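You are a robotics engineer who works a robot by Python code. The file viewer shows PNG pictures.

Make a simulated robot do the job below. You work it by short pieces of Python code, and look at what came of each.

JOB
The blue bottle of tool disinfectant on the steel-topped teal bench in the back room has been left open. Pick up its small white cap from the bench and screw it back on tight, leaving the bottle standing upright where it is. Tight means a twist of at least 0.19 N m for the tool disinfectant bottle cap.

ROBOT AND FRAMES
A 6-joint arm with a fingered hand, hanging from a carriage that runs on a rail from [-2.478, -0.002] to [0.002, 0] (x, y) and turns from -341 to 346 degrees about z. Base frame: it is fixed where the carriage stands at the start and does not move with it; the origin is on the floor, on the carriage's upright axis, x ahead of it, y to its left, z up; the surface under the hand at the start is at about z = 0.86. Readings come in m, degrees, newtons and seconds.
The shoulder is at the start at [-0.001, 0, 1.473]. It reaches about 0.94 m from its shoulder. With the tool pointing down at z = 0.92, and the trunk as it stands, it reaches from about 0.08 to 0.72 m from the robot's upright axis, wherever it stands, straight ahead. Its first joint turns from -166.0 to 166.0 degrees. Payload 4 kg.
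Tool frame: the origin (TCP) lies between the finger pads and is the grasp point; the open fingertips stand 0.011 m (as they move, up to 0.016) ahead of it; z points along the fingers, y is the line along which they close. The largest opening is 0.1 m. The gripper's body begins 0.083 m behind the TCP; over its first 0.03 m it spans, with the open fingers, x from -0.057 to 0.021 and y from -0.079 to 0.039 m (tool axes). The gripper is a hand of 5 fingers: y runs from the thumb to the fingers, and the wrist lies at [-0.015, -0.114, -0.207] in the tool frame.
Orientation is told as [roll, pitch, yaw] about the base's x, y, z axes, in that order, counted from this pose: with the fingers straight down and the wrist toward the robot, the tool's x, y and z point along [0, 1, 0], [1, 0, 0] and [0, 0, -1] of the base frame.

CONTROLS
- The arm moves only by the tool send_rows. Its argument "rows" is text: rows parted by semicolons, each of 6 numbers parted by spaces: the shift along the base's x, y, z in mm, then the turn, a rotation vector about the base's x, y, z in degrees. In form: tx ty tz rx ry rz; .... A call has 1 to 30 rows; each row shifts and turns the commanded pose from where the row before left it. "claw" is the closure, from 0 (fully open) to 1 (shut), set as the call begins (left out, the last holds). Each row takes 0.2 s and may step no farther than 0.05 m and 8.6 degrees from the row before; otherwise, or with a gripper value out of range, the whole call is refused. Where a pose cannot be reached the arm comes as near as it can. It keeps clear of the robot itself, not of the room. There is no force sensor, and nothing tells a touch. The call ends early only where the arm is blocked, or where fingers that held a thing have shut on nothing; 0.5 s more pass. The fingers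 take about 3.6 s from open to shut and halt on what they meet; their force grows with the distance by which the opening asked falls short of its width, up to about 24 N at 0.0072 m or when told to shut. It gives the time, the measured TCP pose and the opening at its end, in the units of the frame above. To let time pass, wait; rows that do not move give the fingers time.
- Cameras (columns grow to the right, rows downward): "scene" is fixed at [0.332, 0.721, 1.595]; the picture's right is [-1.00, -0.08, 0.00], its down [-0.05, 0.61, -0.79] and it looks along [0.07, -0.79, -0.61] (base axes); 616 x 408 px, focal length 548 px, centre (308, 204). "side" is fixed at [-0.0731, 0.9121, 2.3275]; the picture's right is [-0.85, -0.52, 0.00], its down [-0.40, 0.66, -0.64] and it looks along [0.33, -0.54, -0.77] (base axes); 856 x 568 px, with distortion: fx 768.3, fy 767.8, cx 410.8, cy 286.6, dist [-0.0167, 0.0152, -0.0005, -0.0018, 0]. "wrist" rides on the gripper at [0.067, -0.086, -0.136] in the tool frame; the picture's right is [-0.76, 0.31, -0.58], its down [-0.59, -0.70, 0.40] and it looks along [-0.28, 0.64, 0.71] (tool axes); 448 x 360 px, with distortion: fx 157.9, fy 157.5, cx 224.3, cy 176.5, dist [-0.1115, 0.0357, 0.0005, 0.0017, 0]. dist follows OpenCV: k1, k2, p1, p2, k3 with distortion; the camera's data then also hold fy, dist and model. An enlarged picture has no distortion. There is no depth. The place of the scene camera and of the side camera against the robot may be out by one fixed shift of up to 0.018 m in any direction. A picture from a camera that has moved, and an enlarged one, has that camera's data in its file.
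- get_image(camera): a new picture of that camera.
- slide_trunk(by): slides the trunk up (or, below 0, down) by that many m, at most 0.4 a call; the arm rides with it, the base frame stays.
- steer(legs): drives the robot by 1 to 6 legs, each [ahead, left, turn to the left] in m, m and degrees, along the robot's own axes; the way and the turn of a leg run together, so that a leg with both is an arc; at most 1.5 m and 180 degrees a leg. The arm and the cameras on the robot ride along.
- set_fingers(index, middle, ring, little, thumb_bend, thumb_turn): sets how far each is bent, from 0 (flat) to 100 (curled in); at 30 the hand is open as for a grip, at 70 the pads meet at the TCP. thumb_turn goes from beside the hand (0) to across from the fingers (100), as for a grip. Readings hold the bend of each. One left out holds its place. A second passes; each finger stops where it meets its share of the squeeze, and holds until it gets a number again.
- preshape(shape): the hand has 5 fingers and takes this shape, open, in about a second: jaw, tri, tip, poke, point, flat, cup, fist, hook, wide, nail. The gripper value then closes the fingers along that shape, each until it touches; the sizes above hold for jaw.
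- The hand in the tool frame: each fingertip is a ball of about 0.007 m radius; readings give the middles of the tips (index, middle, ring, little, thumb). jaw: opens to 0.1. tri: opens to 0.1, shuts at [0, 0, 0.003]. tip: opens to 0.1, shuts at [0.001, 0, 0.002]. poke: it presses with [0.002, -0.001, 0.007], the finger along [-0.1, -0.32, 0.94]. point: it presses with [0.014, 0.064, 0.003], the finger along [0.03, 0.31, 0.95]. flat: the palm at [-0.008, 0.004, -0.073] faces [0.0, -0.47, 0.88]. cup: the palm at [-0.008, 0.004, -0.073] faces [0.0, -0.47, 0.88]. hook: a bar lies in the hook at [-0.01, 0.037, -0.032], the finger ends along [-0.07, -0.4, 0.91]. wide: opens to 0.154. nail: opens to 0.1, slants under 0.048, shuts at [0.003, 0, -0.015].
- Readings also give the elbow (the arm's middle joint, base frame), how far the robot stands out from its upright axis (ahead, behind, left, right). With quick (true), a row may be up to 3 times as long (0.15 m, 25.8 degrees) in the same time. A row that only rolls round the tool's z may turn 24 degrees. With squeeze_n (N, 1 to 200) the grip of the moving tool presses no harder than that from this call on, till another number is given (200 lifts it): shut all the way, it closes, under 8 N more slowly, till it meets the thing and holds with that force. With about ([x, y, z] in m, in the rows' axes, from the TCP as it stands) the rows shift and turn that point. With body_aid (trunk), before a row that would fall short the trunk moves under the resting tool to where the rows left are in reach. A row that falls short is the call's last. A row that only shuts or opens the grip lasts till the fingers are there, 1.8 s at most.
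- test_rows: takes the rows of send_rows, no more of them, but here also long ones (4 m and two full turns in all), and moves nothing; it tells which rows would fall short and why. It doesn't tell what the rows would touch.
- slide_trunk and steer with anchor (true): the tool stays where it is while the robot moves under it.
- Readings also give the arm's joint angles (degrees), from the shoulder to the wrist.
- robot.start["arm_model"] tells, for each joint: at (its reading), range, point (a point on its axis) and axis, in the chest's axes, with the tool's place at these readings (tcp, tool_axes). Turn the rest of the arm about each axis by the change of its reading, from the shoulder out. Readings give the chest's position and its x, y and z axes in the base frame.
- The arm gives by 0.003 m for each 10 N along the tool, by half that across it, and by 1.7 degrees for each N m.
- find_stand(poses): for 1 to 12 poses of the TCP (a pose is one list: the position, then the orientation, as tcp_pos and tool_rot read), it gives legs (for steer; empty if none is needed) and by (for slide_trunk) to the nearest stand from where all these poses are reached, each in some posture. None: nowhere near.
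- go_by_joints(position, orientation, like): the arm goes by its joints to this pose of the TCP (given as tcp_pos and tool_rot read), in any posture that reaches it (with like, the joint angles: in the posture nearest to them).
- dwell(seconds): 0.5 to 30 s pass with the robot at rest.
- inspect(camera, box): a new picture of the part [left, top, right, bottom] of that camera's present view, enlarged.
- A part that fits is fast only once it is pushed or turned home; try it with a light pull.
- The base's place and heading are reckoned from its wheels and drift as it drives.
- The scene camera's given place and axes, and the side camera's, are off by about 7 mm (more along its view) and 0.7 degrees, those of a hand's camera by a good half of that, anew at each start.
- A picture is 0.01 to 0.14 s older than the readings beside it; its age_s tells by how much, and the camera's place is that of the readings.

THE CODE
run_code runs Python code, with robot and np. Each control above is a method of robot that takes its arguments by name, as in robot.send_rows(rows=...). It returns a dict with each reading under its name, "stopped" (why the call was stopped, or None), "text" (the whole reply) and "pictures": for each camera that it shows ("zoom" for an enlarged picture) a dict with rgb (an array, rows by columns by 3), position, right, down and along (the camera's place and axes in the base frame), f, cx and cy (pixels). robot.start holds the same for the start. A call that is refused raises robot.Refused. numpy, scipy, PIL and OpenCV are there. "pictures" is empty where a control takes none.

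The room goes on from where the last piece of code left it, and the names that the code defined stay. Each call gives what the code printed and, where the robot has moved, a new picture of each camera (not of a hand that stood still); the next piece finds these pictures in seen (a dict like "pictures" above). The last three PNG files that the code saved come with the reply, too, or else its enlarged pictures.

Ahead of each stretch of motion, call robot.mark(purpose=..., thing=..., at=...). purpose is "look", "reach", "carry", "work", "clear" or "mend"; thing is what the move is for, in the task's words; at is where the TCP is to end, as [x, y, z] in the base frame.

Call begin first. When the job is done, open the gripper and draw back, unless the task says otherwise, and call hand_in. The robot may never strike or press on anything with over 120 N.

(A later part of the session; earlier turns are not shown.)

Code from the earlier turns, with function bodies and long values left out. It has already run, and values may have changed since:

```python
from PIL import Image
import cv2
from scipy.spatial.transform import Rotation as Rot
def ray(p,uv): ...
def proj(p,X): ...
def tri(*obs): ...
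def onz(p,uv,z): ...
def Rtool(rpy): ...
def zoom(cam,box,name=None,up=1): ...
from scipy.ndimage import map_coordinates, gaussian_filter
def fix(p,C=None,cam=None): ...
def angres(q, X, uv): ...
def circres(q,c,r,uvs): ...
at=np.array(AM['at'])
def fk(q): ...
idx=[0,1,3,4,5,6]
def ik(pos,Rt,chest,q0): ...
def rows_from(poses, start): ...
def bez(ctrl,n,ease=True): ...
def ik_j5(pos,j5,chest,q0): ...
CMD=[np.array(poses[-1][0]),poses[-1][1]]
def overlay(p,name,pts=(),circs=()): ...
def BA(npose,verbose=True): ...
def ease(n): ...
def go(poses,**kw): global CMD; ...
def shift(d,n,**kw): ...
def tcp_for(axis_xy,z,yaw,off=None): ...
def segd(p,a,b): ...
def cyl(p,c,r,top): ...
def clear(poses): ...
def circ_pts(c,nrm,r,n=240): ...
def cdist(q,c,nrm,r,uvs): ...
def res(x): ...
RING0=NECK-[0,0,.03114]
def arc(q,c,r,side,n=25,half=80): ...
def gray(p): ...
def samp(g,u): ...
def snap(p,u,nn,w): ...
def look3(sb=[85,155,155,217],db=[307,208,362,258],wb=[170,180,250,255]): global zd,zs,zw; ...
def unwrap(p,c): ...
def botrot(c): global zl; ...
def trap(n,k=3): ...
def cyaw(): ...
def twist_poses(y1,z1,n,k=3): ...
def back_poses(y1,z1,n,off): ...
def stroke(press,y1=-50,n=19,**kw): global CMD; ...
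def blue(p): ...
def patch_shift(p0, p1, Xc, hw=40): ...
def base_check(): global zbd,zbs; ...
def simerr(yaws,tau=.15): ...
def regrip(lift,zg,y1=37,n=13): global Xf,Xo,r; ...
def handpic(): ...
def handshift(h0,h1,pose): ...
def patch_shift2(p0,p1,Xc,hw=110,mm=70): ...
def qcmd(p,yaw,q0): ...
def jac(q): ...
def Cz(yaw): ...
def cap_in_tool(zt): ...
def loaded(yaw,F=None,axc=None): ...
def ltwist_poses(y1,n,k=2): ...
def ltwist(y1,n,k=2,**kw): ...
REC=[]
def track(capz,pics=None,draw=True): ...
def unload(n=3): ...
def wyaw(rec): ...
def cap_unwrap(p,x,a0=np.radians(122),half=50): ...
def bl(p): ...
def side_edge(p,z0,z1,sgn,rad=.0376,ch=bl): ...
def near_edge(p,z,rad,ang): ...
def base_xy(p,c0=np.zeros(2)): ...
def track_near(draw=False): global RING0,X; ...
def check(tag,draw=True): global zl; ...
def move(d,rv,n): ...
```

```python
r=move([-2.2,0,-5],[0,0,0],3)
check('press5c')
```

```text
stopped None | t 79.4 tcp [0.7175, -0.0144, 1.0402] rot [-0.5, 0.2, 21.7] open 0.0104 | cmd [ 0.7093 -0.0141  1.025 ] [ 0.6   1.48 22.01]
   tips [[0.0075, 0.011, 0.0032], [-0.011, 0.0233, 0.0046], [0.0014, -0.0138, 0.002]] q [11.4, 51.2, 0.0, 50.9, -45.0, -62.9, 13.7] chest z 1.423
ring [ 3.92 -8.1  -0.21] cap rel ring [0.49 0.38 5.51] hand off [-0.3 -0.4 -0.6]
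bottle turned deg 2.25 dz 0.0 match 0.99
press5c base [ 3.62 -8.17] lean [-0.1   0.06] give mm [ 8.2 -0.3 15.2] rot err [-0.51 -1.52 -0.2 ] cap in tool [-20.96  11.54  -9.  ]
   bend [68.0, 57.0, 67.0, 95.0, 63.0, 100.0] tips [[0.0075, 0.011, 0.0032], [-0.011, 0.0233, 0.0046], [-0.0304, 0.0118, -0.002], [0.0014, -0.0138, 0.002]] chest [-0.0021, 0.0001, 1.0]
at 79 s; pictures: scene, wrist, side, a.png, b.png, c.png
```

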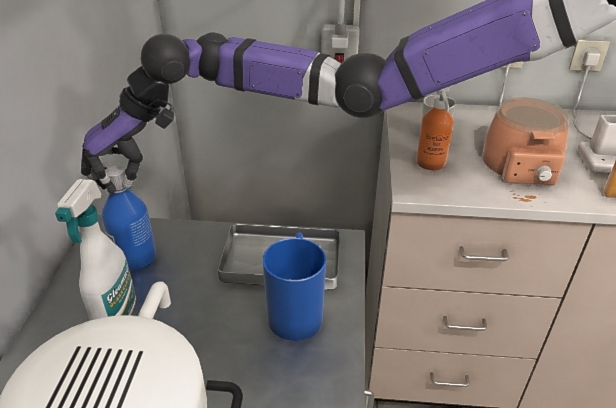

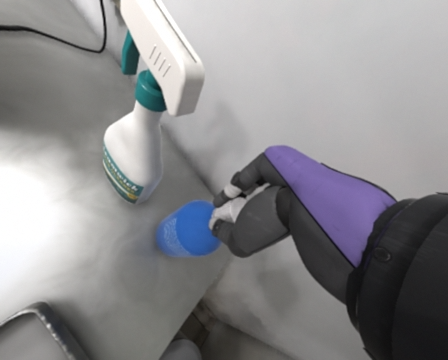

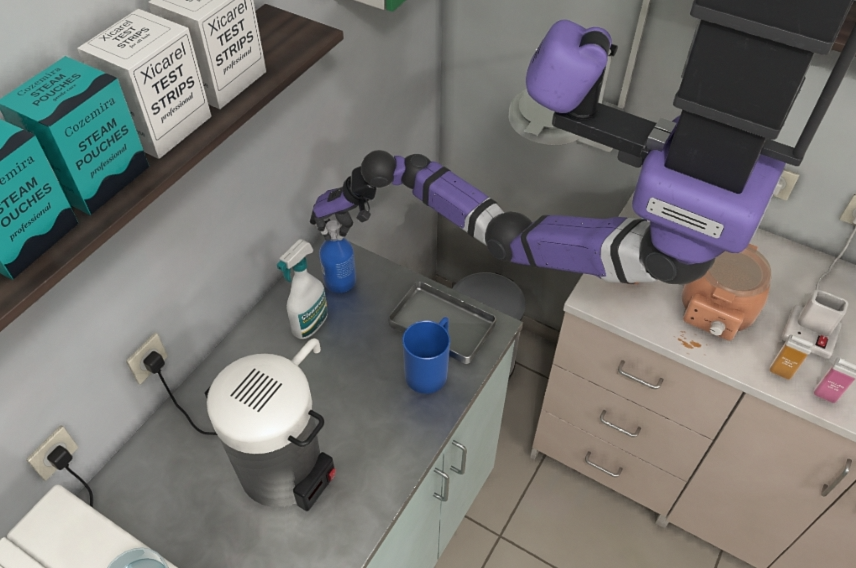

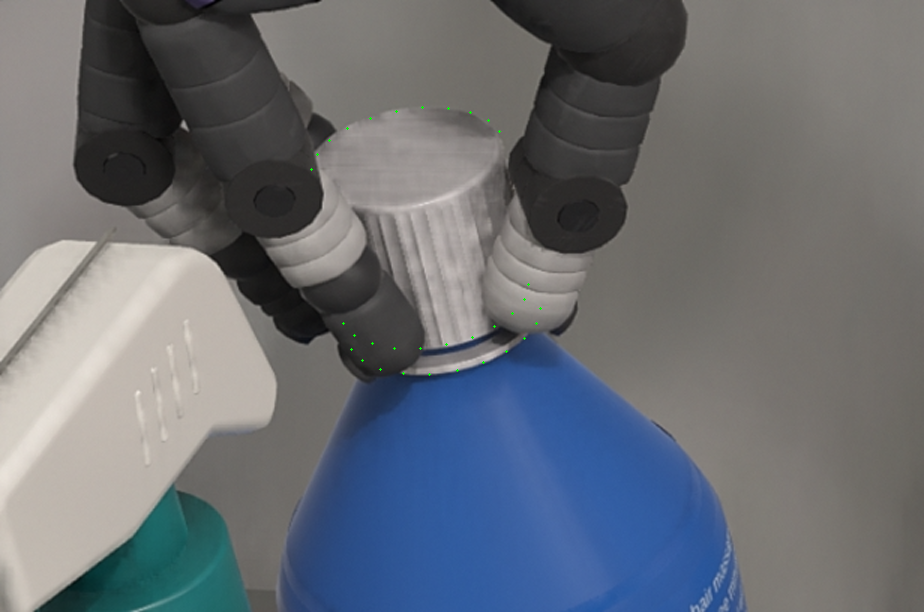

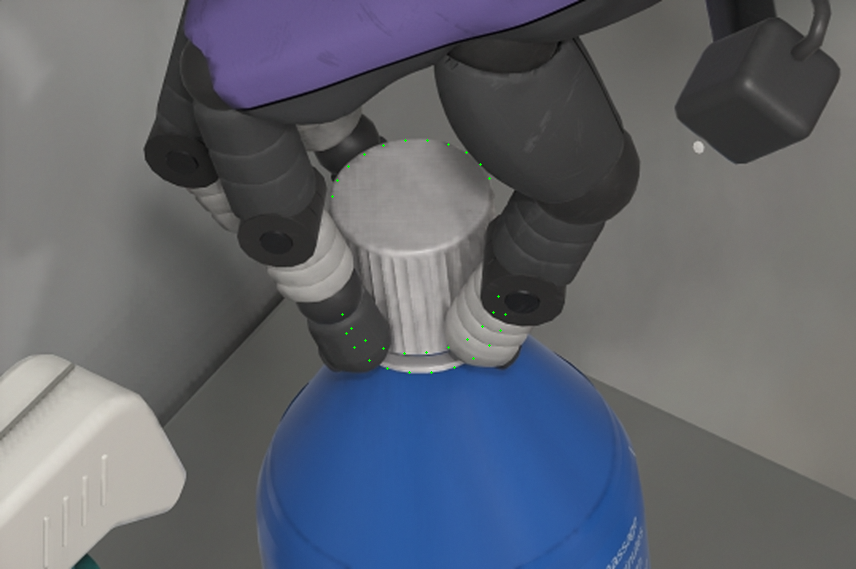

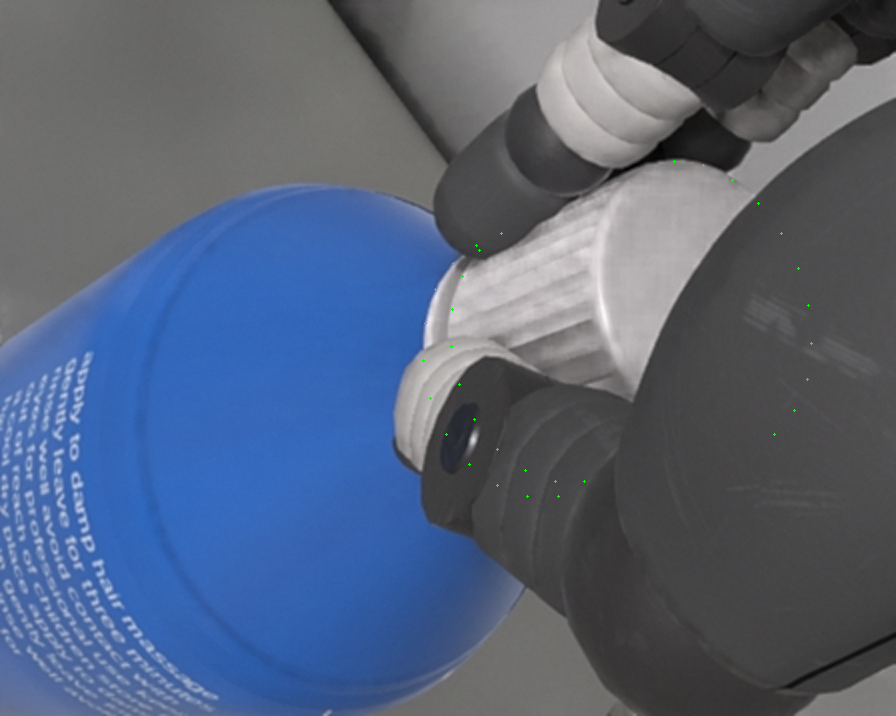

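```python
OFF5=np.array([-.0115,.0025,.003]);YAW=22.;RP=Rot.from_rotvec([0,1.6,0],degrees=True).as_matrix()
def twist5(dy,n,d=(0,0,0)):
    global YAW
    c_=CMD[0]+CMD[1]@OFF5;ps=[];F=.015/Cz(22)[2]
    for e in trap(n,1):
        y=YAW+dy*e;R=RP@Rtool([0,0,y]);ps.append((c_-R@OFF5-(Cz(y)-Cz(YAW))*F+np.array(d)/1000*e,R))
    YAW+=dy
    return go(ps)
def ribs(recs,name='ribs.png'):
    ims=[]
    for e in recs:
        x=e['X'].copy();x[3:5]=x[:2];x[5]=RING0[2]+.0053
        row=[cap_unwrap(e[k],x,np.radians(140),45) for k in ('zs','zd')]
        ims.append(np.hstack(row));txt=e['tag']
        for U in row:
            pr=U[:40].mean(0);pr=(pr-gaussian_filter(pr,25))[70:230];pr*=np.hanning(len(pr));a=np.radians(np.arange(len(pr))*.25-20)
            txt+=' phase %.1f'%(-np.degrees(np.angle((pr*np.exp(-40j*a)).sum()))/40)
        print(txt,'bottle',e['b'])
    Image.fromarray(cv2.resize(np.clip((np.vstack(ims)-100)*2.2,0,255).astype(np.uint8),None,fx=1.5,fy=1.5)).save(name)
r=twist5(-7,5)
check('t15');ribs(REC[-7:])
```

```text
stopped None | t 80.5 tcp [0.7186, -0.0134, 1.0413] rot [-0.4, 0.2, 15.4] open 0.0099 | cmd [ 0.7105 -0.0135  1.0246] [ 0.41  1.55 15.01]
   tips [[0.0067, 0.0103, 0.0031], [-0.011, 0.0233, 0.0046], [-0.0011, -0.0143, 0.0021]] q [9.7, 48.2, 0.0, 56.6, -37.7, -66.0, 14.6] chest z 1.423
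ring [ 3.39 -8.47 -0.03] cap rel ring [0.41 0.38 5.41] hand off [ 0.5 -0.6  0.4]
bottle turned deg 1.5 dz 0.0 match 0.99
t15 base [ 3.38 -8.51] lean [-0.39  0.04] give mm [ 8.1  0.1 16.7] rot err [-0.46 -1.51  0.18] cap in tool [-22.15  12.34  -9.  ]
   bend [69.0, 57.0, 65.0, 95.0, 63.0, 100.0] tips [[0.0067, 0.0103, 0.0031], [-0.011, 0.0233, 0.0046], [-0.0304, 0.0134, 0.0005], [-0.0011, -0.0143, 0.0021]] chest [-0.0021, 0.0, 1.0]
grip5 phase 3.7 phase -4.1 bottle 4.75
grip5b phase 2.8 phase -2.7 bottle 1.75
press5 phase 2.5 phase 3.8 bottle 3.25
press5b phase 2.4 phase -3.3 bottle 3.25
squeeze5 phase 1.3 phase 2.8 bottle 2.25
press5c phase 1.5 phase 3.0 bottle 2.25
t15 phase 0.7 phase 3.8 bottle 1.5
at 81 s; pictures: scene, wrist, side, b.png, c.png, ribs.png
```

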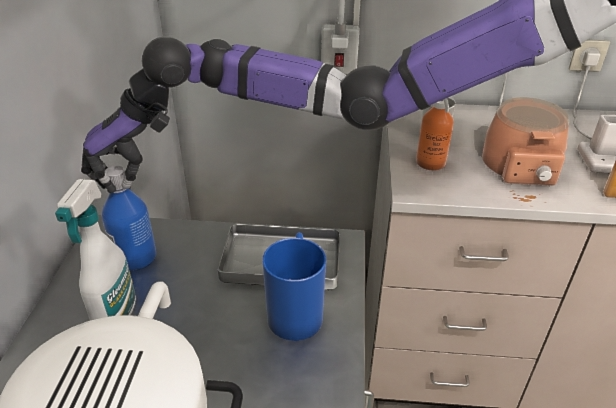

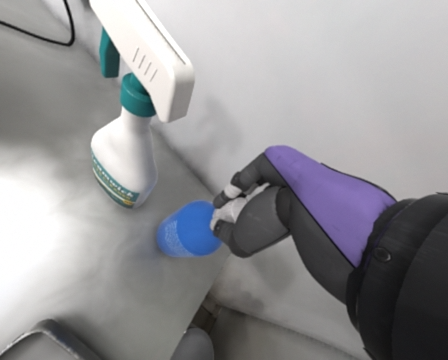

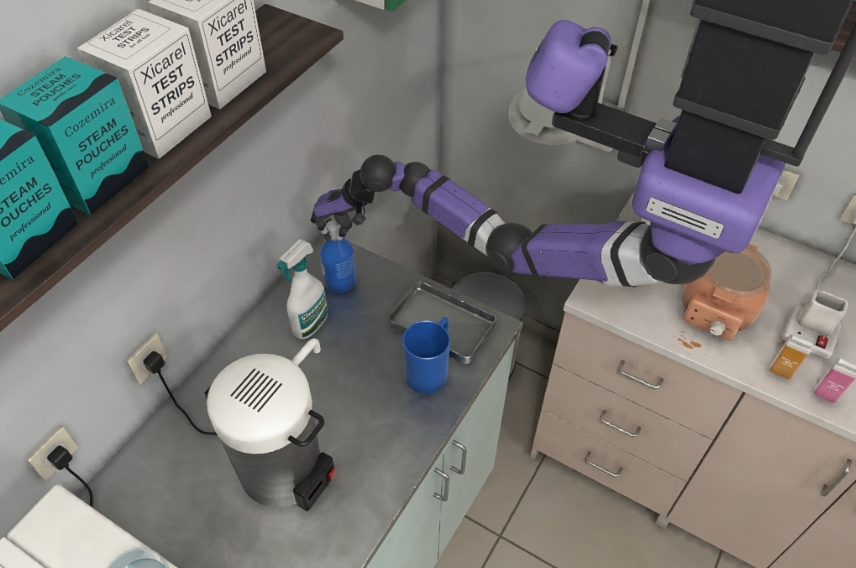

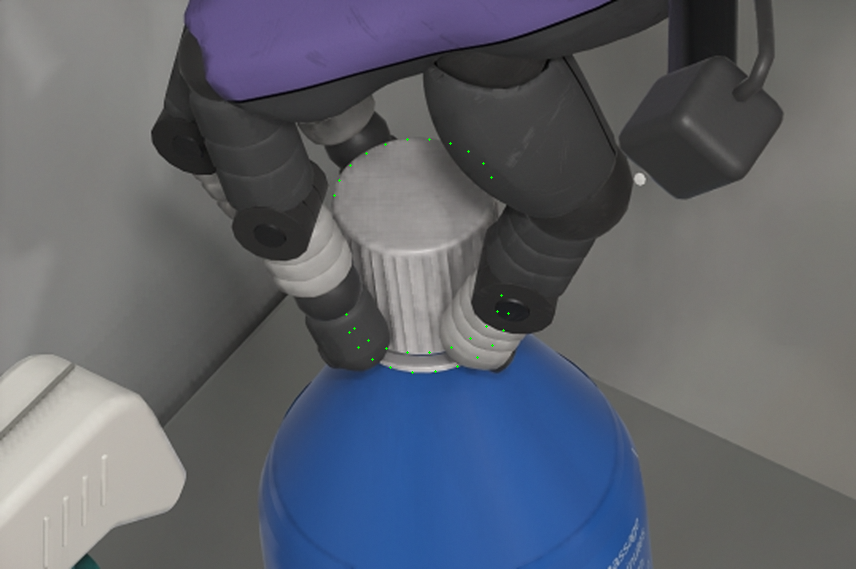

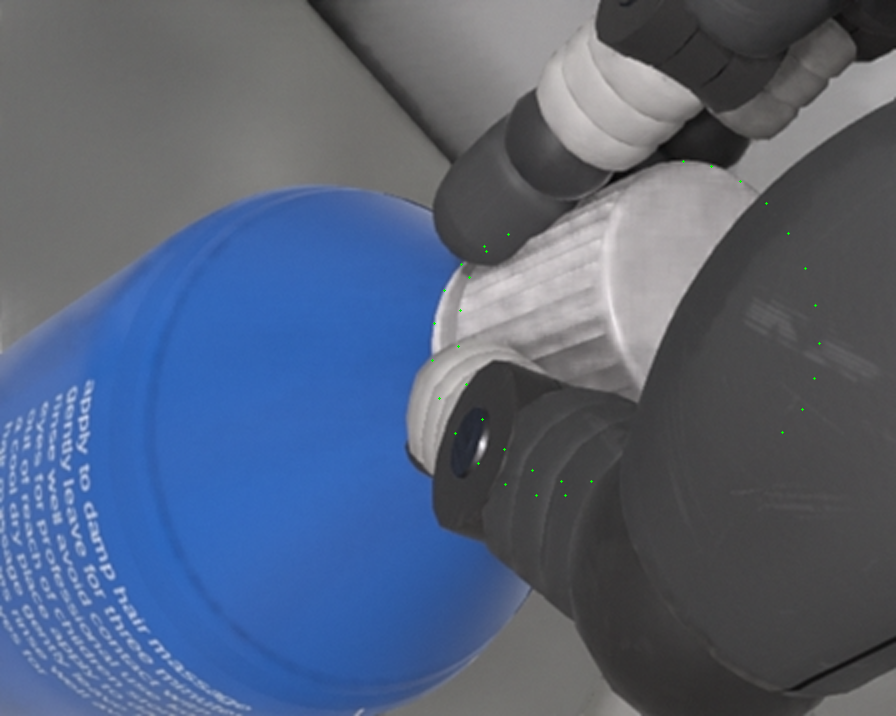

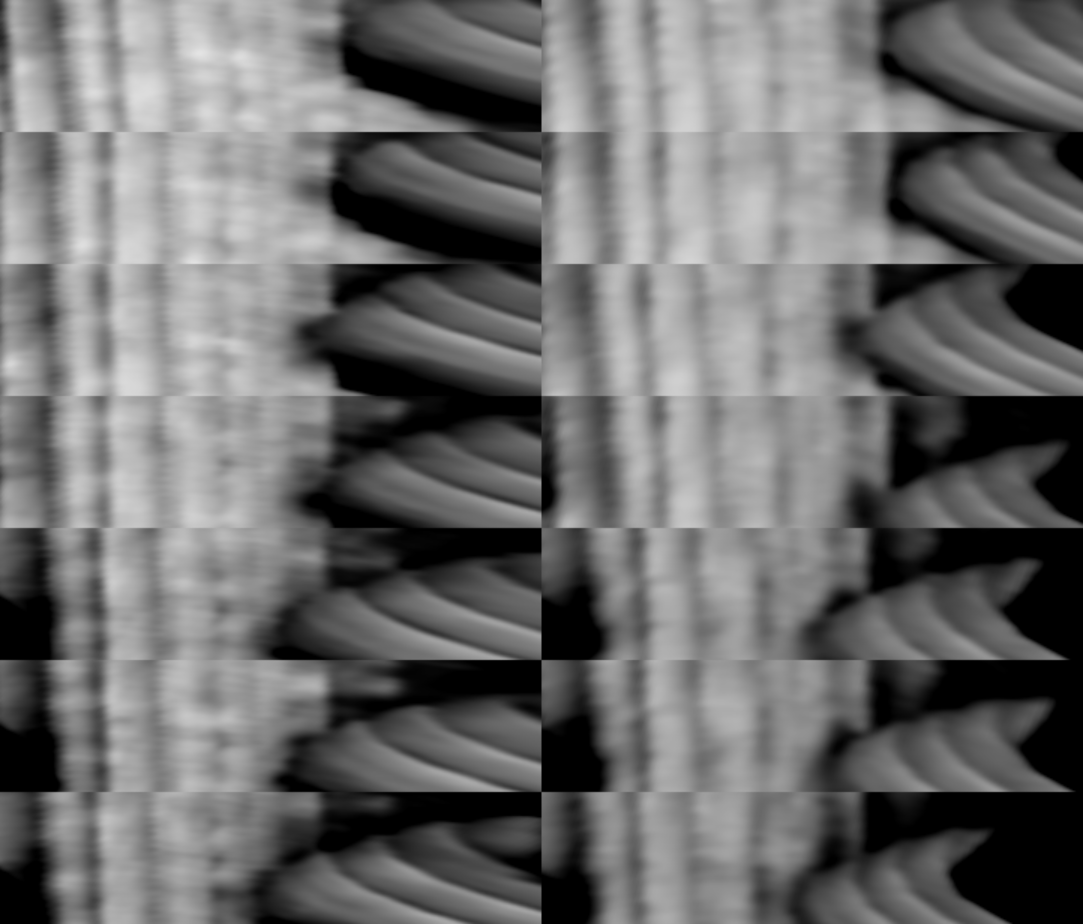

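```python
r=twist5(-6,5,(.9,.6,0))
check('t9');ribs(REC[-4:])
```

```text
stopped None | t 82.0 tcp [0.7178, -0.0136, 1.0401] rot [-0.5, 0.3, 8.9] open 0.0045 | cmd [ 0.7125 -0.0125  1.0242] [0.25 1.58 9.  ]
   tips [[0.0075, 0.0086, 0.0014], [-0.011, 0.0217, 0.0031], [0.0063, -0.0118, 0.0013]] q [7.5, 45.8, 0.0, 60.6, -26.8, -68.7, 11.5] chest z 1.423
ring [-0.51 -8.75 -0.5 ] cap rel ring [-1.03  0.56  6.42] hand off [-0.5 -0.1  0.8]
bottle turned deg -10.75 dz 0.0 match 0.97
t9 base [-1.1 -8.5] lean [ 0.19 -0.25] give mm [ 5.3 -1.1 15.9] rot err [-0.49 -1.47  0.06] cap in tool [-22.44  11.52  -9.  ]
   bend [70.0, 59.0, 70.0, 95.0, 64.0, 99.0] tips [[0.0075, 0.0086, 0.0014], [-0.011, 0.0217, 0.0031], [-0.029, 0.0091, -0.0022], [0.0063, -0.0118, 0.0013]] chest [-0.0018, 0.0002, 1.0]
squeeze5 phase 1.3 phase 2.8 bottle 2.25
press5c phase 1.5 phase 3.0 bottle 2.25
t15 phase 0.7 phase 3.8 bottle 1.5
t9 phase 2.8 phase 1.3 bottle -10.75
at 82 s; pictures: scene, wrist, side, b.png, c.png, ribs.png
```

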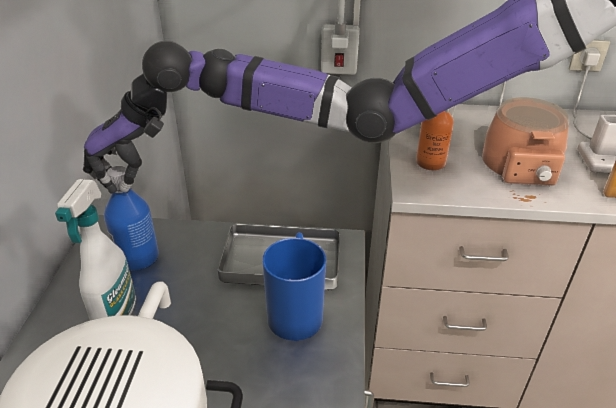

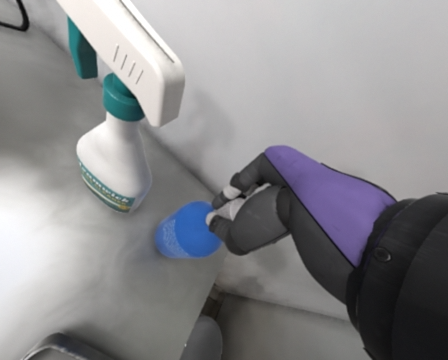

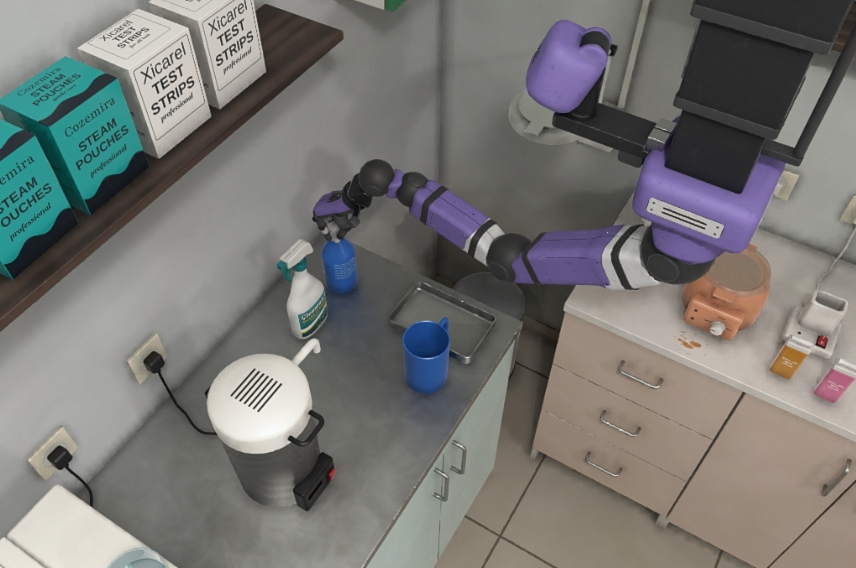

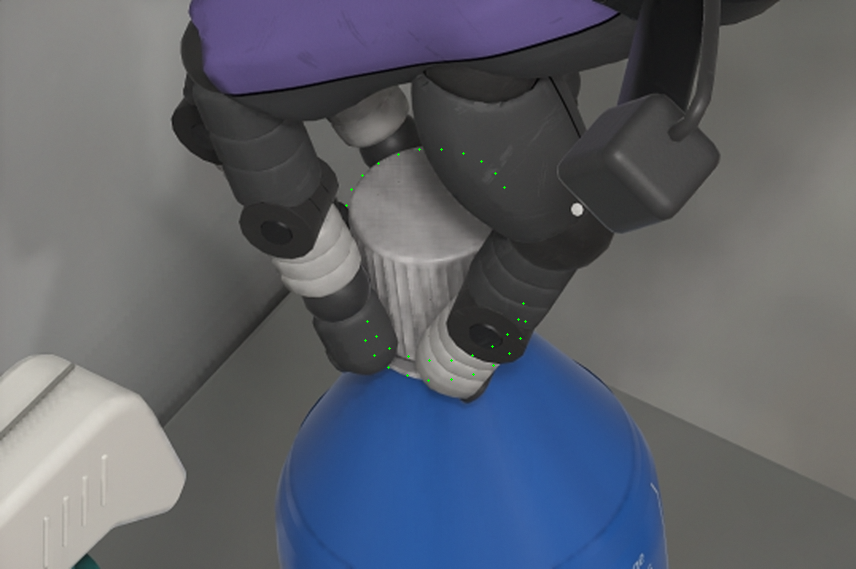

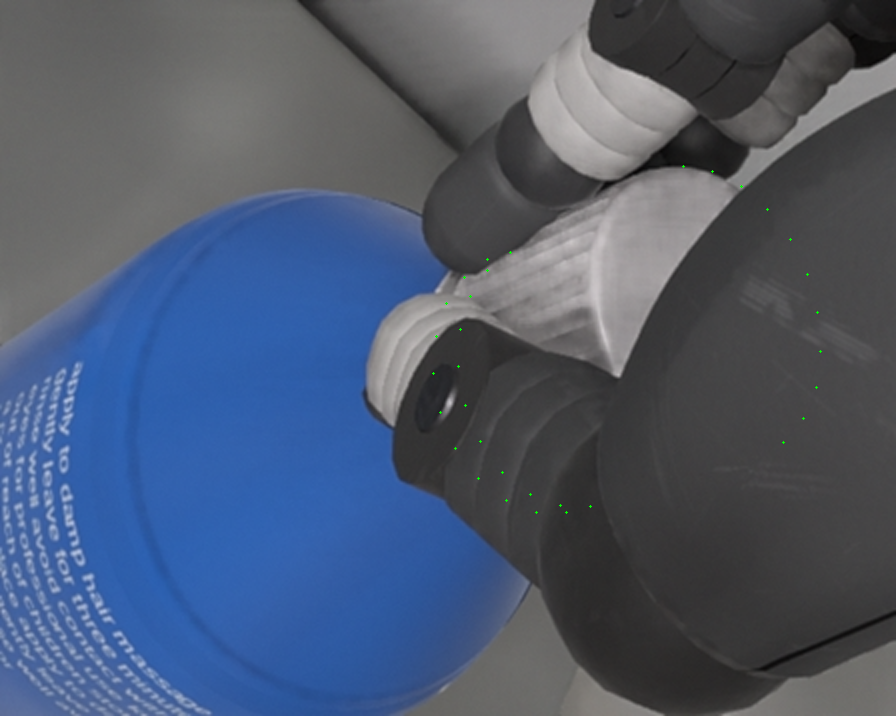

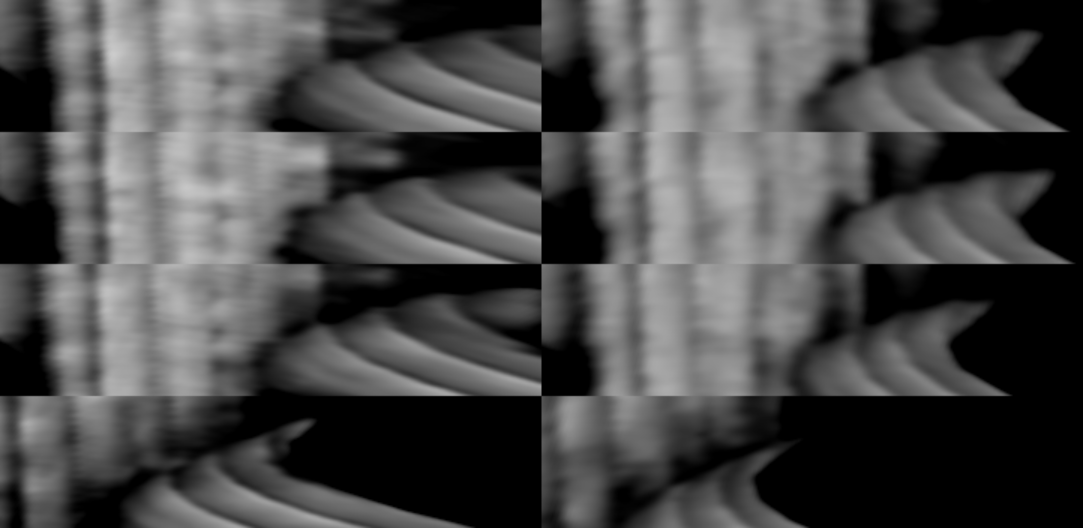

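```python
chn=np.array([-0.0016,-0.0012,1.4234])
for e in REC:
    q=e['r']['joint angles'];qc=ik(e['cmd'][0],e['cmd'][1],chn,q)[0];p,R,_=fk(q)
    Rr=Rtool(e['r']['tool_rot'])
    print('%-9s'%e['tag'],(np.array(q)-qc)[idx].round(2),'fk pos',((p+chn-e['cmd'][0])*1000).round(1),'fk rot',Rot.from_matrix(R@e['cmd'][1].T).as_rotvec(degrees=True).round(2),'read',Rot.from_matrix(Rr@e['cmd'][1].T).as_rotvec(degrees=True).round(2),wyaw(e),((np.array(e['r']['tcp_pos'])-e['cmd'][0])*1000).round(1),e['r']['chest axes'][2][:2])
J=jac(REC[-3]['r']['joint angles']);print(J.round(3));print('dq per 10 mm z',np.degrees(np.linalg.solve(J,[0,0,.01,0,0,0])).round(2),'per deg yaw',np.linalg.solve(J,[0,0,0,0,0,1]).round(2),'per deg pitch',np.linalg.solve(J,[0,0,0,0,1,0]).round(2))
J0=jac(at);print(J0.round(3))
```

```text
s3 37     [ 0.08  0.97 -0.05 -0.45 -0.16  0.42] fk pos [ 4.4 -1.6 11.3] fk rot [-0.15 -0.62  0.03] read [-0.16 -0.62 -0.  ] [-0.15 -0.79 -0.01] [ 7.7  0.8 12.9] [-0.0018, -0.0002]
s3 -5     [ 0.09  0.83  0.51 -0.3  -0.54  0.14] fk pos [ 4.8 -0.2 13.3] fk rot [ 0.04 -0.81  0.11] read [ 0.12 -0.91  0.  ] [ 0.1  -0.98  0.03] [ 5.4  1.2 14. ] [-0.0017, -0.0001]
s3 -50    [-0.02  0.63  0.46  0.5   0.25 -0.76] fk pos [ 4.9 -0.5 11. ] fk rot [-0.26 -0.88  0.12] read [-0.23 -0.97  0.1 ] [-0.23 -1.05  0.05] [ 6.9  0.  12.8] [-0.0018, 0.0001]
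open4     [-0.03  0.33 -0.7   0.24  0.21 -0.23] fk pos [0.4 0.3 0.1] fk rot [ 0.12  0.11 -0.02] read [ 0.08  0.06 -0.1 ] [ 0.12  0.12 -0.11] [ 0.8 -0.1  0.4] [-0.0002, 0.0]
s4 37     [ 0.04  0.95  0.06 -0.47 -0.    0.83] fk pos [ 5.  -0.5 12. ] fk rot [ 0.13 -0.67 -0.23] read [ 0.1 -0.8 -0.2] [ 0.28 -0.87 -0.19] [ 7.5  1.4 14.1] [-0.0018, 0.0]
s4 10     [ 0.16  0.9   0.58 -1.15 -0.23  0.83] fk pos [ 5.2 -0.6 14.5] fk rot [-0.14 -1.11  0.25] read [-0.08 -1.23  0.3 ] [-0.13 -1.17  0.26] [ 7.3  2.  15.4] [-0.0019, -0.0001]
s4 0      [ 0.26  0.79  0.61 -1.03 -0.18  0.78] fk pos [ 5.7 -1.1 14.2] fk rot [ 0.04 -1.2   0.09] read [-0.1 -1.3  0.2] [ 0.17 -1.29  0.05] [ 7.9  1.4 15.1] [-0.0017, -0.0003]
back 37   [ 0.13 -0.26  0.51 -0.07  0.11  0.3 ] fk pos [ 0.5 -1.1  0.2] fk rot [ 0.16 -0.22 -0.3 ] read [ 0.04 -0.22 -0.3 ] [ 0.2  -0.27 -0.35] [-0.2 -0.3  0. ] [0.0004, 0.0]
open5     [ 0.17 -0.17  0.13  0.11  0.24 -0.12] fk pos [ 0.2 -1.7 -0.7] fk rot [ 0.1  -0.19 -0.14] read [ 0.04 -0.09 -0.3 ] [ 0.12 -0.22 -0.2 ] [-0.2 -0.2  0.4] [0.0, 0.0001]
grip5     [ 0.17 -0.07  0.13  0.01  0.14 -0.02] fk pos [ 0.3 -1.8  0.3] fk rot [ 0.06 -0.18 -0.14] read [ 0.04 -0.09 -0.2 ] [ 0.12 -0.22 -0.19] [-0.3  0.   0.7] [0.0, 0.0]
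grip5b    [ 0.17 -0.07 -0.07  0.01  0.14 -0.02] fk pos [-0.3 -1.7 -1. ] fk rot [ 0.1   0.01 -0.14] read [ 0.09  0.04 -0.3 ] [ 0.13 -0.21 -0.25] [-0.3  0.   0.5] [-0.0001, 0.0]
press5    [-0.02  0.57  0.61 -0.   -0.56  0.32] fk pos [ 4.  -1.9 10.1] fk rot [-0.37 -0.62 -0.32] read [-0.38 -0.67 -0.29] [-0.39 -0.74 -0.27] [ 5.9 -1.7 10.5] [-0.0012, 0.0002]
press5b   [-0.15  0.85  0.39  0.47 -0.35 -0.18] fk pos [ 6.8 -1.4 12.7] fk rot [-0.45 -0.98 -0.21] read [-0.45 -1.03 -0.09] [-0.41 -1.04 -0.21] [ 8.2  0.8 13.8] [-0.0018, -0.0001]
squeeze5  [-0.15  0.35  0.89  0.57 -0.25 -0.38] fk pos [ 5.6 -1.2 10.1] fk rot [-0.48 -1.12 -0.14] read [-0.5  -1.16 -0.09] [-0.5  -1.26 -0.2 ] [ 8.4  0.  10.6] [-0.0014, 0.0001]
press5c   [-0.16  0.46  1.41  0.08 -0.51  0.16] fk pos [ 6.3 -0.7 14.3] fk rot [-0.54 -1.37 -0.12] read [-0.54 -1.6  -0.29] [-0.51 -1.52 -0.2 ] [ 8.2 -0.3 15.2] [-0.0021, 0.0001]
t15       [ 0.05  0.55  1.29 -0.75 -0.29  0.45] fk pos [ 5.5 -0.6 15.1] fk rot [-0.36 -1.46  0.28] read [-0.43 -1.51  0.41] [-0.46 -1.51  0.18] [ 8.1  0.1 16.7] [-0.0021, 0.0]
t9        [ 0.07  0.24  1.6  -0.08 -0.54 -0.18] fk pos [ 4.1 -2.4 13.6] fk rot [-0.54 -1.33  0.09] read [-0.54 -1.38 -0.09] [-0.49 -1.47  0.06] [ 5.3 -1.1 15.9] [-0.0018, 0.0002]
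[[-0.014  0.376  0.177  0.104  0.164 -0.001]
 [-0.717 -0.076 -0.036 -0.12   0.127  0.035]
 [ 0.     0.706  0.393  0.027  0.112  0.009]
 [-0.    -0.198 -0.198  0.205  0.538  0.555]
 [ 0.    -0.98  -0.98  -0.041 -0.83   0.217]
 [-1.     0.    -0.    -0.978  0.148 -0.803]]
dq per 10 mm z [ 0.18  0.65  0.63 -1.99 -0.88  2.04] per deg yaw [ 0.22  0.48 -0.94 -0.92  0.5  -0.31] per deg pitch [-0.05  0.97 -1.63 -0.15 -0.37  0.18]
[[-0.076  0.288 -0.053  0.017  0.191  0.012]
 [-0.432 -0.061  0.011  0.047 -0.101  0.033]
 [ 0.     0.438  0.304  0.013  0.098  0.009]
 [ 0.    -0.206 -0.206  0.846 -0.344  0.602]
 [ 0.    -0.979 -0.979 -0.178 -0.902 -0.   ]
 [-1.    -0.    -0.    -0.503 -0.259 -0.799]]
at 82 s; pictures: none, as the robot has not moved
```

```python
robot.mark(purpose='mend',thing='cap on the bottle: ease off the lopsided grip and grip anew',at=[0.718,-0.0135,1.039])
r=move([5.0,-.8,14.6],[0,-1.3,0],5)
check('unl5')
```

```text
stopped None | t 83.2 tcp [0.7185, -0.0135, 1.0407] rot [0.0, 0.2, 8.8] open 0.0043 | cmd [ 0.7175 -0.0133  1.0388] [0.05 0.3  9.  ]
   tips [[0.0079, 0.0094, 0.002], [-0.0105, 0.022, 0.0038], [0.0061, -0.0114, 0.0011]] q [7.7, 46.2, 0.0, 60.2, -27.7, -68.5, 12.7] chest z 1.4233
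ring [-0.93 -7.97 -0.01] cap rel ring [ 0.32 -0.28  5.28] hand off [-0.4 -0.2 -0.3]
bottle turned deg -15.25 dz 0.0 match 0.95
unl5 base [-1.14 -8.08] lean [-0.19  0.11] give mm [ 1.  -0.2  1.9] rot err [ 0.02 -0.21 -0.25] cap in tool [-19.75   9.78  -9.  ]
   bend [69.0, 59.0, 70.0, 95.0, 65.0, 99.0] tips [[0.0079, 0.0094, 0.002], [-0.0105, 0.022, 0.0038], [-0.029, 0.0091, -0.0022], [0.0061, -0.0114, 0.0011]] chest [-0.0003, 0.0, 1.0]
at 83 s; pictures: scene, wrist, side, a.png, b.png, c.png
```

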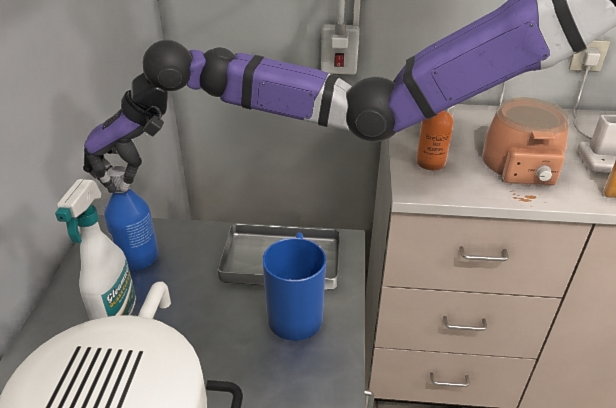

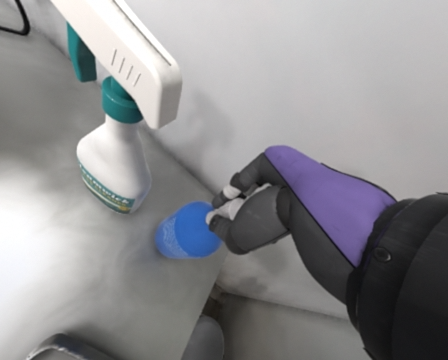

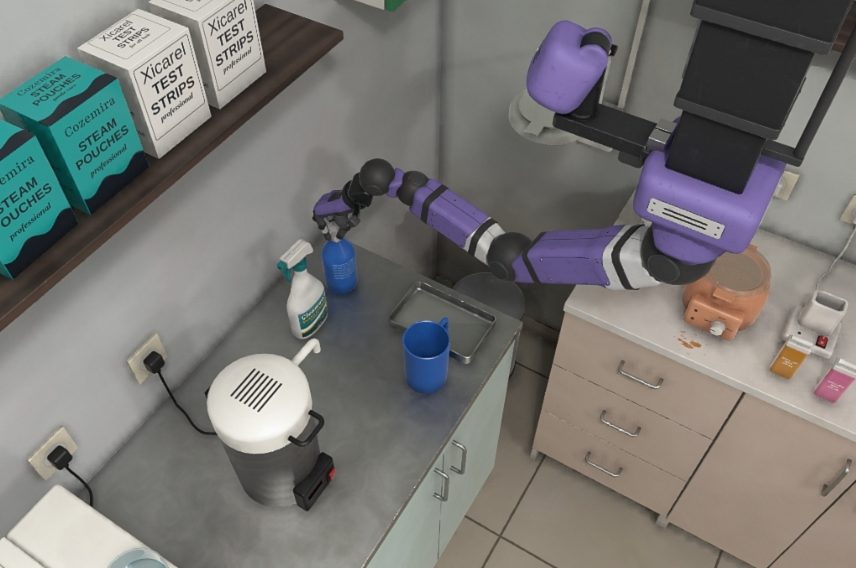

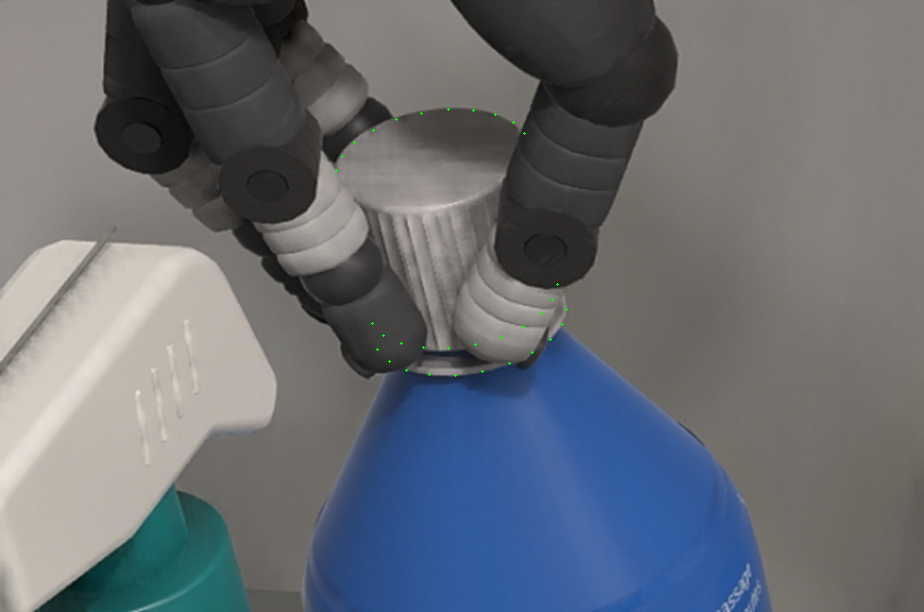

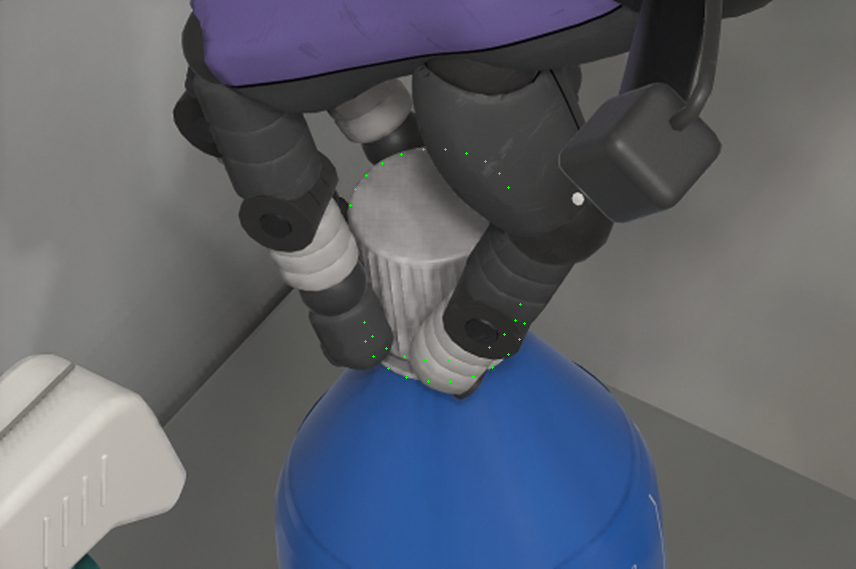

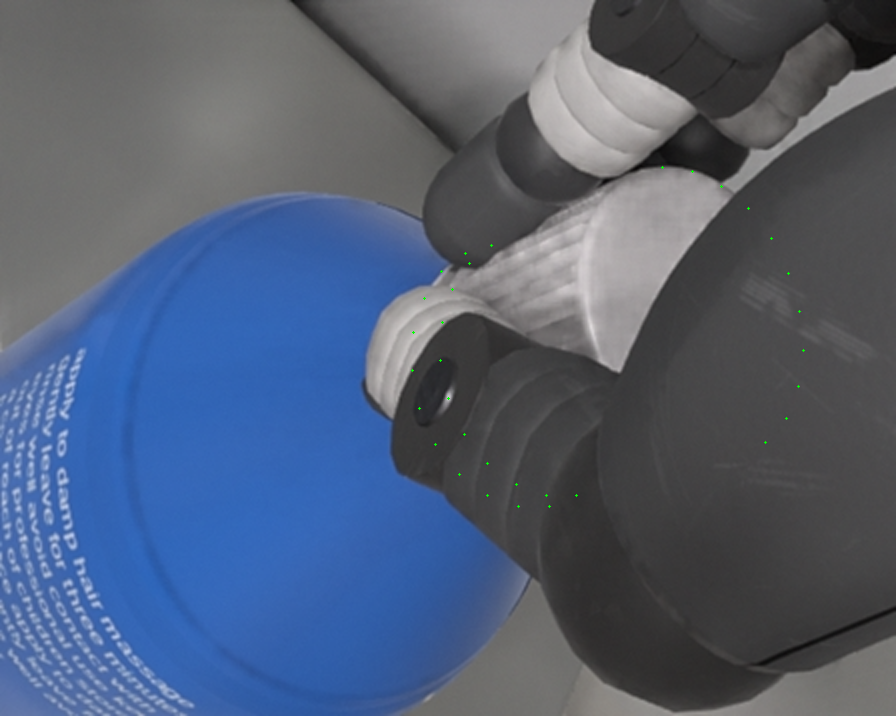

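```python
OFF5=np.array([-.0098,.0012,.003]);c_=CMD[0]+CMD[1]@OFF5;Rc=CMD[1].copy();ps=[]
for i,e in enumerate(trap(6,2)):
    R=Rot.from_rotvec([0,.3*(1-e),0],degrees=True).as_matrix()@Rtool([0,0,9+19*e]);ps.append((c_-R@OFF5+np.array([.0005,0,.0013])*min(1,(i+1)/2),R))
r=go(ps);YAW=28.
check('back28',False)
r=robot.preshape(shape='jaw')
check('open6')
```

```text
stopped None | t 84.9 tcp [0.7164, -0.0141, 1.0402] rot [-0.1, -0.2, 27.8] open 0.0041 | cmd [ 0.715  -0.0147  1.0401] [ 0.  0. 28.]
   tips [[0.0075, 0.0103, 0.0032], [-0.0105, 0.022, 0.0038], [0.0088, -0.0087, 0.0009]] q [13.0, 54.3, 0.0, 44.8, -50.3, -59.2, 11.4] chest z 1.4235
ring [-2.66 -7.83 -0.02] cap rel ring [1.35 0.28 5.41] hand off [-1.2 -0.3  0.9]
bottle turned deg -4.25 dz 0.5 match 0.97
back28 base [-1.68 -7.88] lean [-1.38  0.05] give mm [1.4 0.6 0.1] rot err [ 0.09 -0.18 -0.13] cap in tool [-19.5   10.46  -9.  ]
   bend [68.0, 59.0, 71.0, 95.0, 66.0, 98.0] tips [[0.0075, 0.0103, 0.0032], [-0.0105, 0.022, 0.0038], [-0.0273, 0.0073, -0.0023], [0.0088, -0.0087, 0.0009]] chest [0.0001, 0.0, 1.0]
ring [ -2.62 -11.22  -0.18] cap rel ring [-0.09 -0.14  5.21] hand off [ 0.4 -2.  -0.5]
bottle turned deg 14.75 dz -0.5 match 0.97
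open6 base [ -3.02 -11.16] lean [-0.   -0.07] give mm [1.4 0.8 0.1] rot err [ 0.01 -0.   -0.17] cap in tool [-21.36   6.12  -9.  ]
   bend [33.0, 32.0, 33.0, 40.0, 30.0, 100.0] tips [[0.0063, 0.0536, 0.0002], [-0.0117, 0.0548, 0.0033], [-0.0289, 0.0522, 0.0021], [-0.0009, -0.0559, 0.0039]] chest [0.0, 0.0, 1.0]
at 86 s; pictures: scene, wrist, side, a.png, b.png, c.png
```

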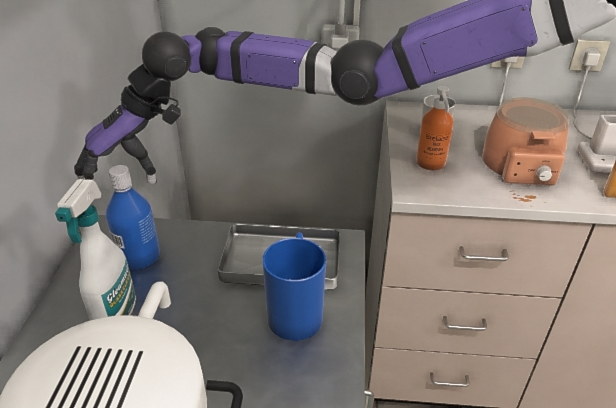

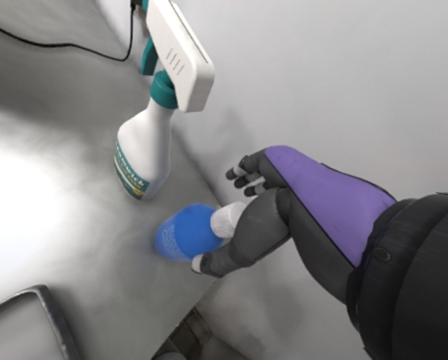

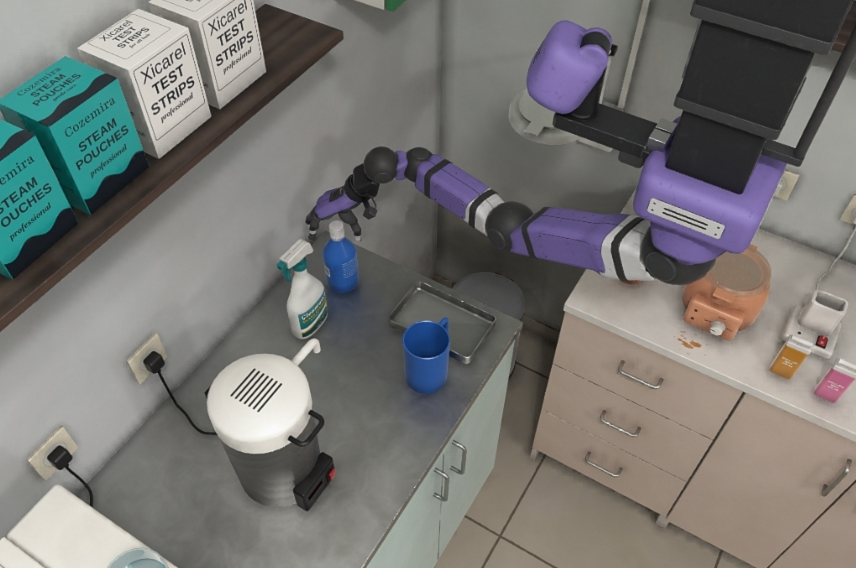

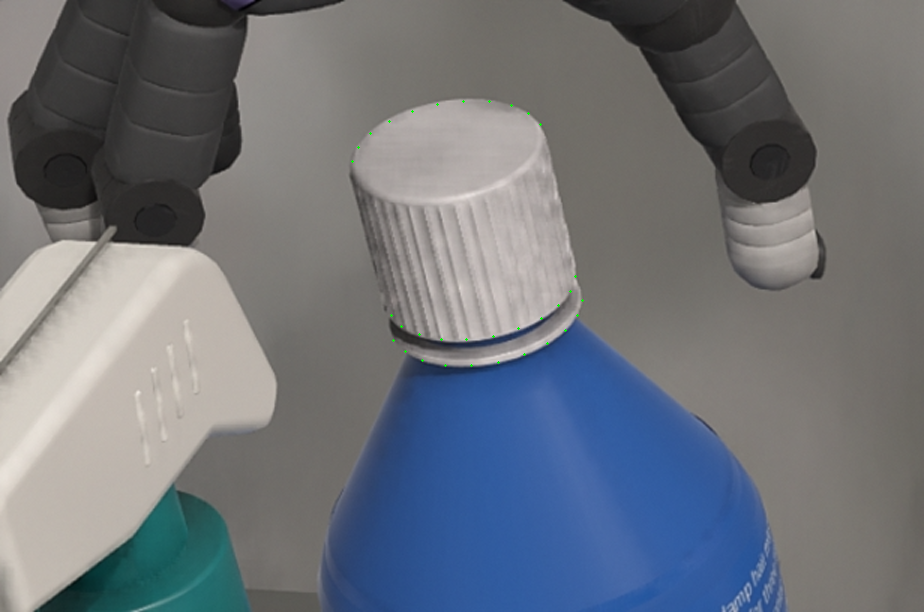

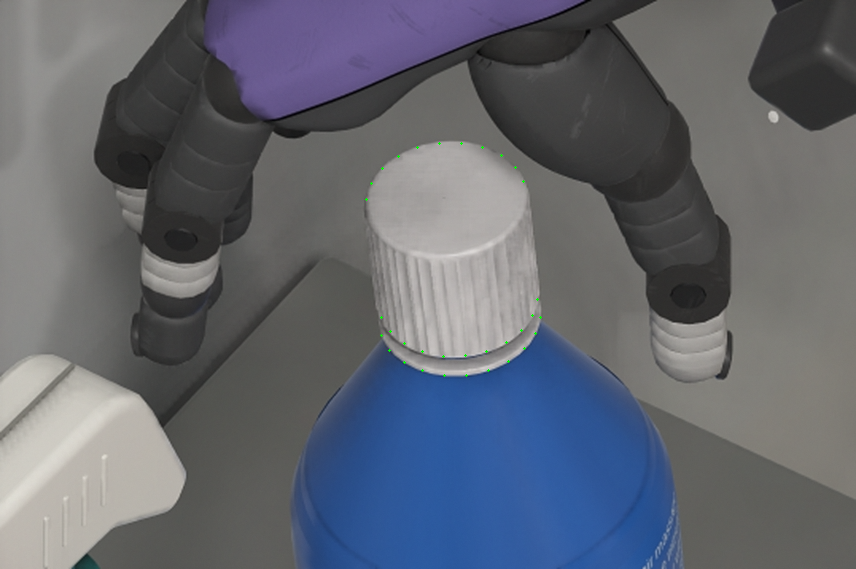

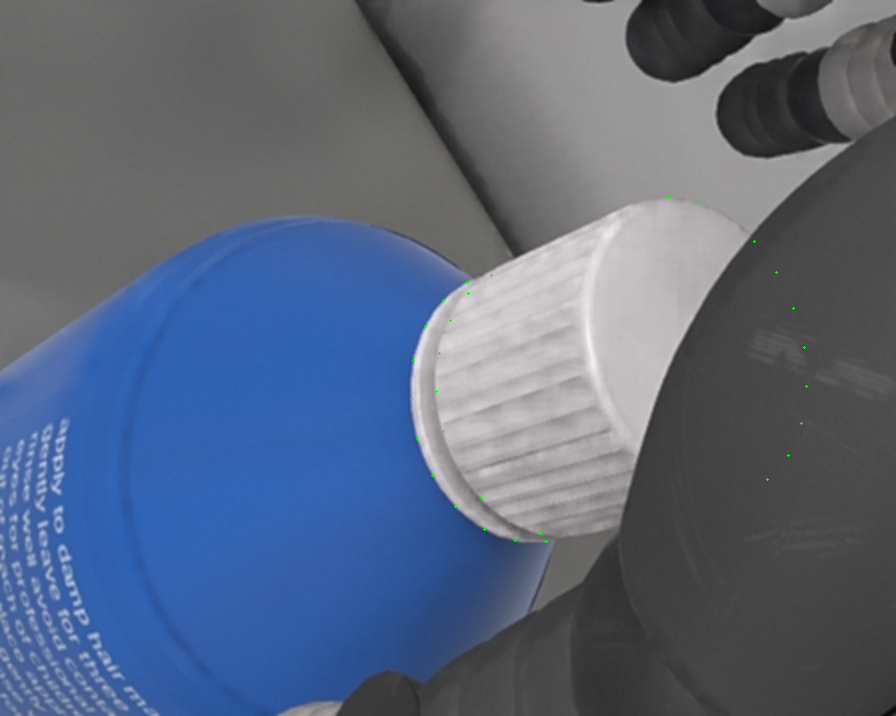

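```python
AX=np.array([.7185,-.0284]);OFF6=np.array([-.0075,-.002,0])
pT,RT=tcp_for(AX,1.0548,28,OFF6)
robot.mark(purpose='reach',thing='cap on the bottle, grip for the last tightening',at=[float(v) for v in pT.round(4)])
r=shift(pT-CMD[0],5,claw=0.45)
check('open6b',False)
ct=cap_in_tool(-.008);print(ct)
if abs(ct[0]+7)<1.6 and abs(ct[1]+1.5)<2:
    r=shift([0,0,0],1,claw=1.0)
    check('grip6')
```

```text
stopped None | t 87.3 tcp [0.717, -0.0205, 1.0534] rot [0.0, -0.1, 27.7] open 0.0549 | cmd [ 0.7167 -0.0208  1.0548] [ 0.  0. 28.]
   tips [[0.0055, 0.0322, 0.0039], [-0.0109, 0.0348, 0.0037], [-0.0001, -0.0352, 0.0027]] q [13.7, 55.8, 0.0, 44.3, -52.7, -59.8, 13.4] chest z 1.4235
ring [ -2.62 -11.18  -0.15] cap rel ring [-0.11 -0.11  5.2 ] hand off [-0.7 -0.7 -0.1]
bottle turned deg 14.75 dz -0.5 match 0.97
open6b base [ -3.02 -11.16] lean [ 0.   -0.02] give mm [ 0.3  0.3 -1.4] rot err [ 0.06 -0.12 -0.26] cap in tool [-6.39 -0.66 -9.  ]
   bend [50.0, 49.0, 48.0, 50.0, 47.0, 100.0] tips [[0.0055, 0.0322, 0.0039], [-0.0109, 0.0348, 0.0037], [-0.0269, 0.0344, 0.0001], [-0.0001, -0.0352, 0.0027]] chest [0.0, 0.0, 1.0]
[-6.96 -0.05 -8.  ]
stopped None | t 89.4 tcp [0.7172, -0.0201, 1.0533] rot [0.0, -0.1, 27.7] open 0.0185 | cmd [ 0.7167 -0.0208  1.0548] [ 0.  0. 28.]
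   tips [[0.007, 0.0122, 0.0033], [-0.0118, 0.0186, 0.0041], [0.0001, -0.0205, 0.0019]] q [13.6, 55.8, 0.0, 44.3, -52.6, -59.8, 13.3] chest z 1.4235
ring [ -1.28 -12.18   0.  ] cap rel ring [-0.07  0.22  5.33] hand off [-0.6 -0.8 -0.2]
bottle turned deg 13.5 dz 0.0 match 0.97
grip6 base [ -2.4  -11.37] lean [ 0.72 -0.81] give mm [ 0.5  0.7 -1.5] rot err [ 0.1  -0.18 -0.24] cap in tool [-8.62  0.08 -9.  ]
   bend [66.0, 60.0, 67.0, 67.0, 59.0, 100.0] tips [[0.007, 0.0122, 0.0033], [-0.0118, 0.0186, 0.0041], [-0.0264, 0.0101, 0.0004], [0.0001, -0.0205, 0.0019]] chest [0.0, -0.0001, 1.0]
at 89 s; pictures: scene, wrist, side, a.png, b.png, c.png
```

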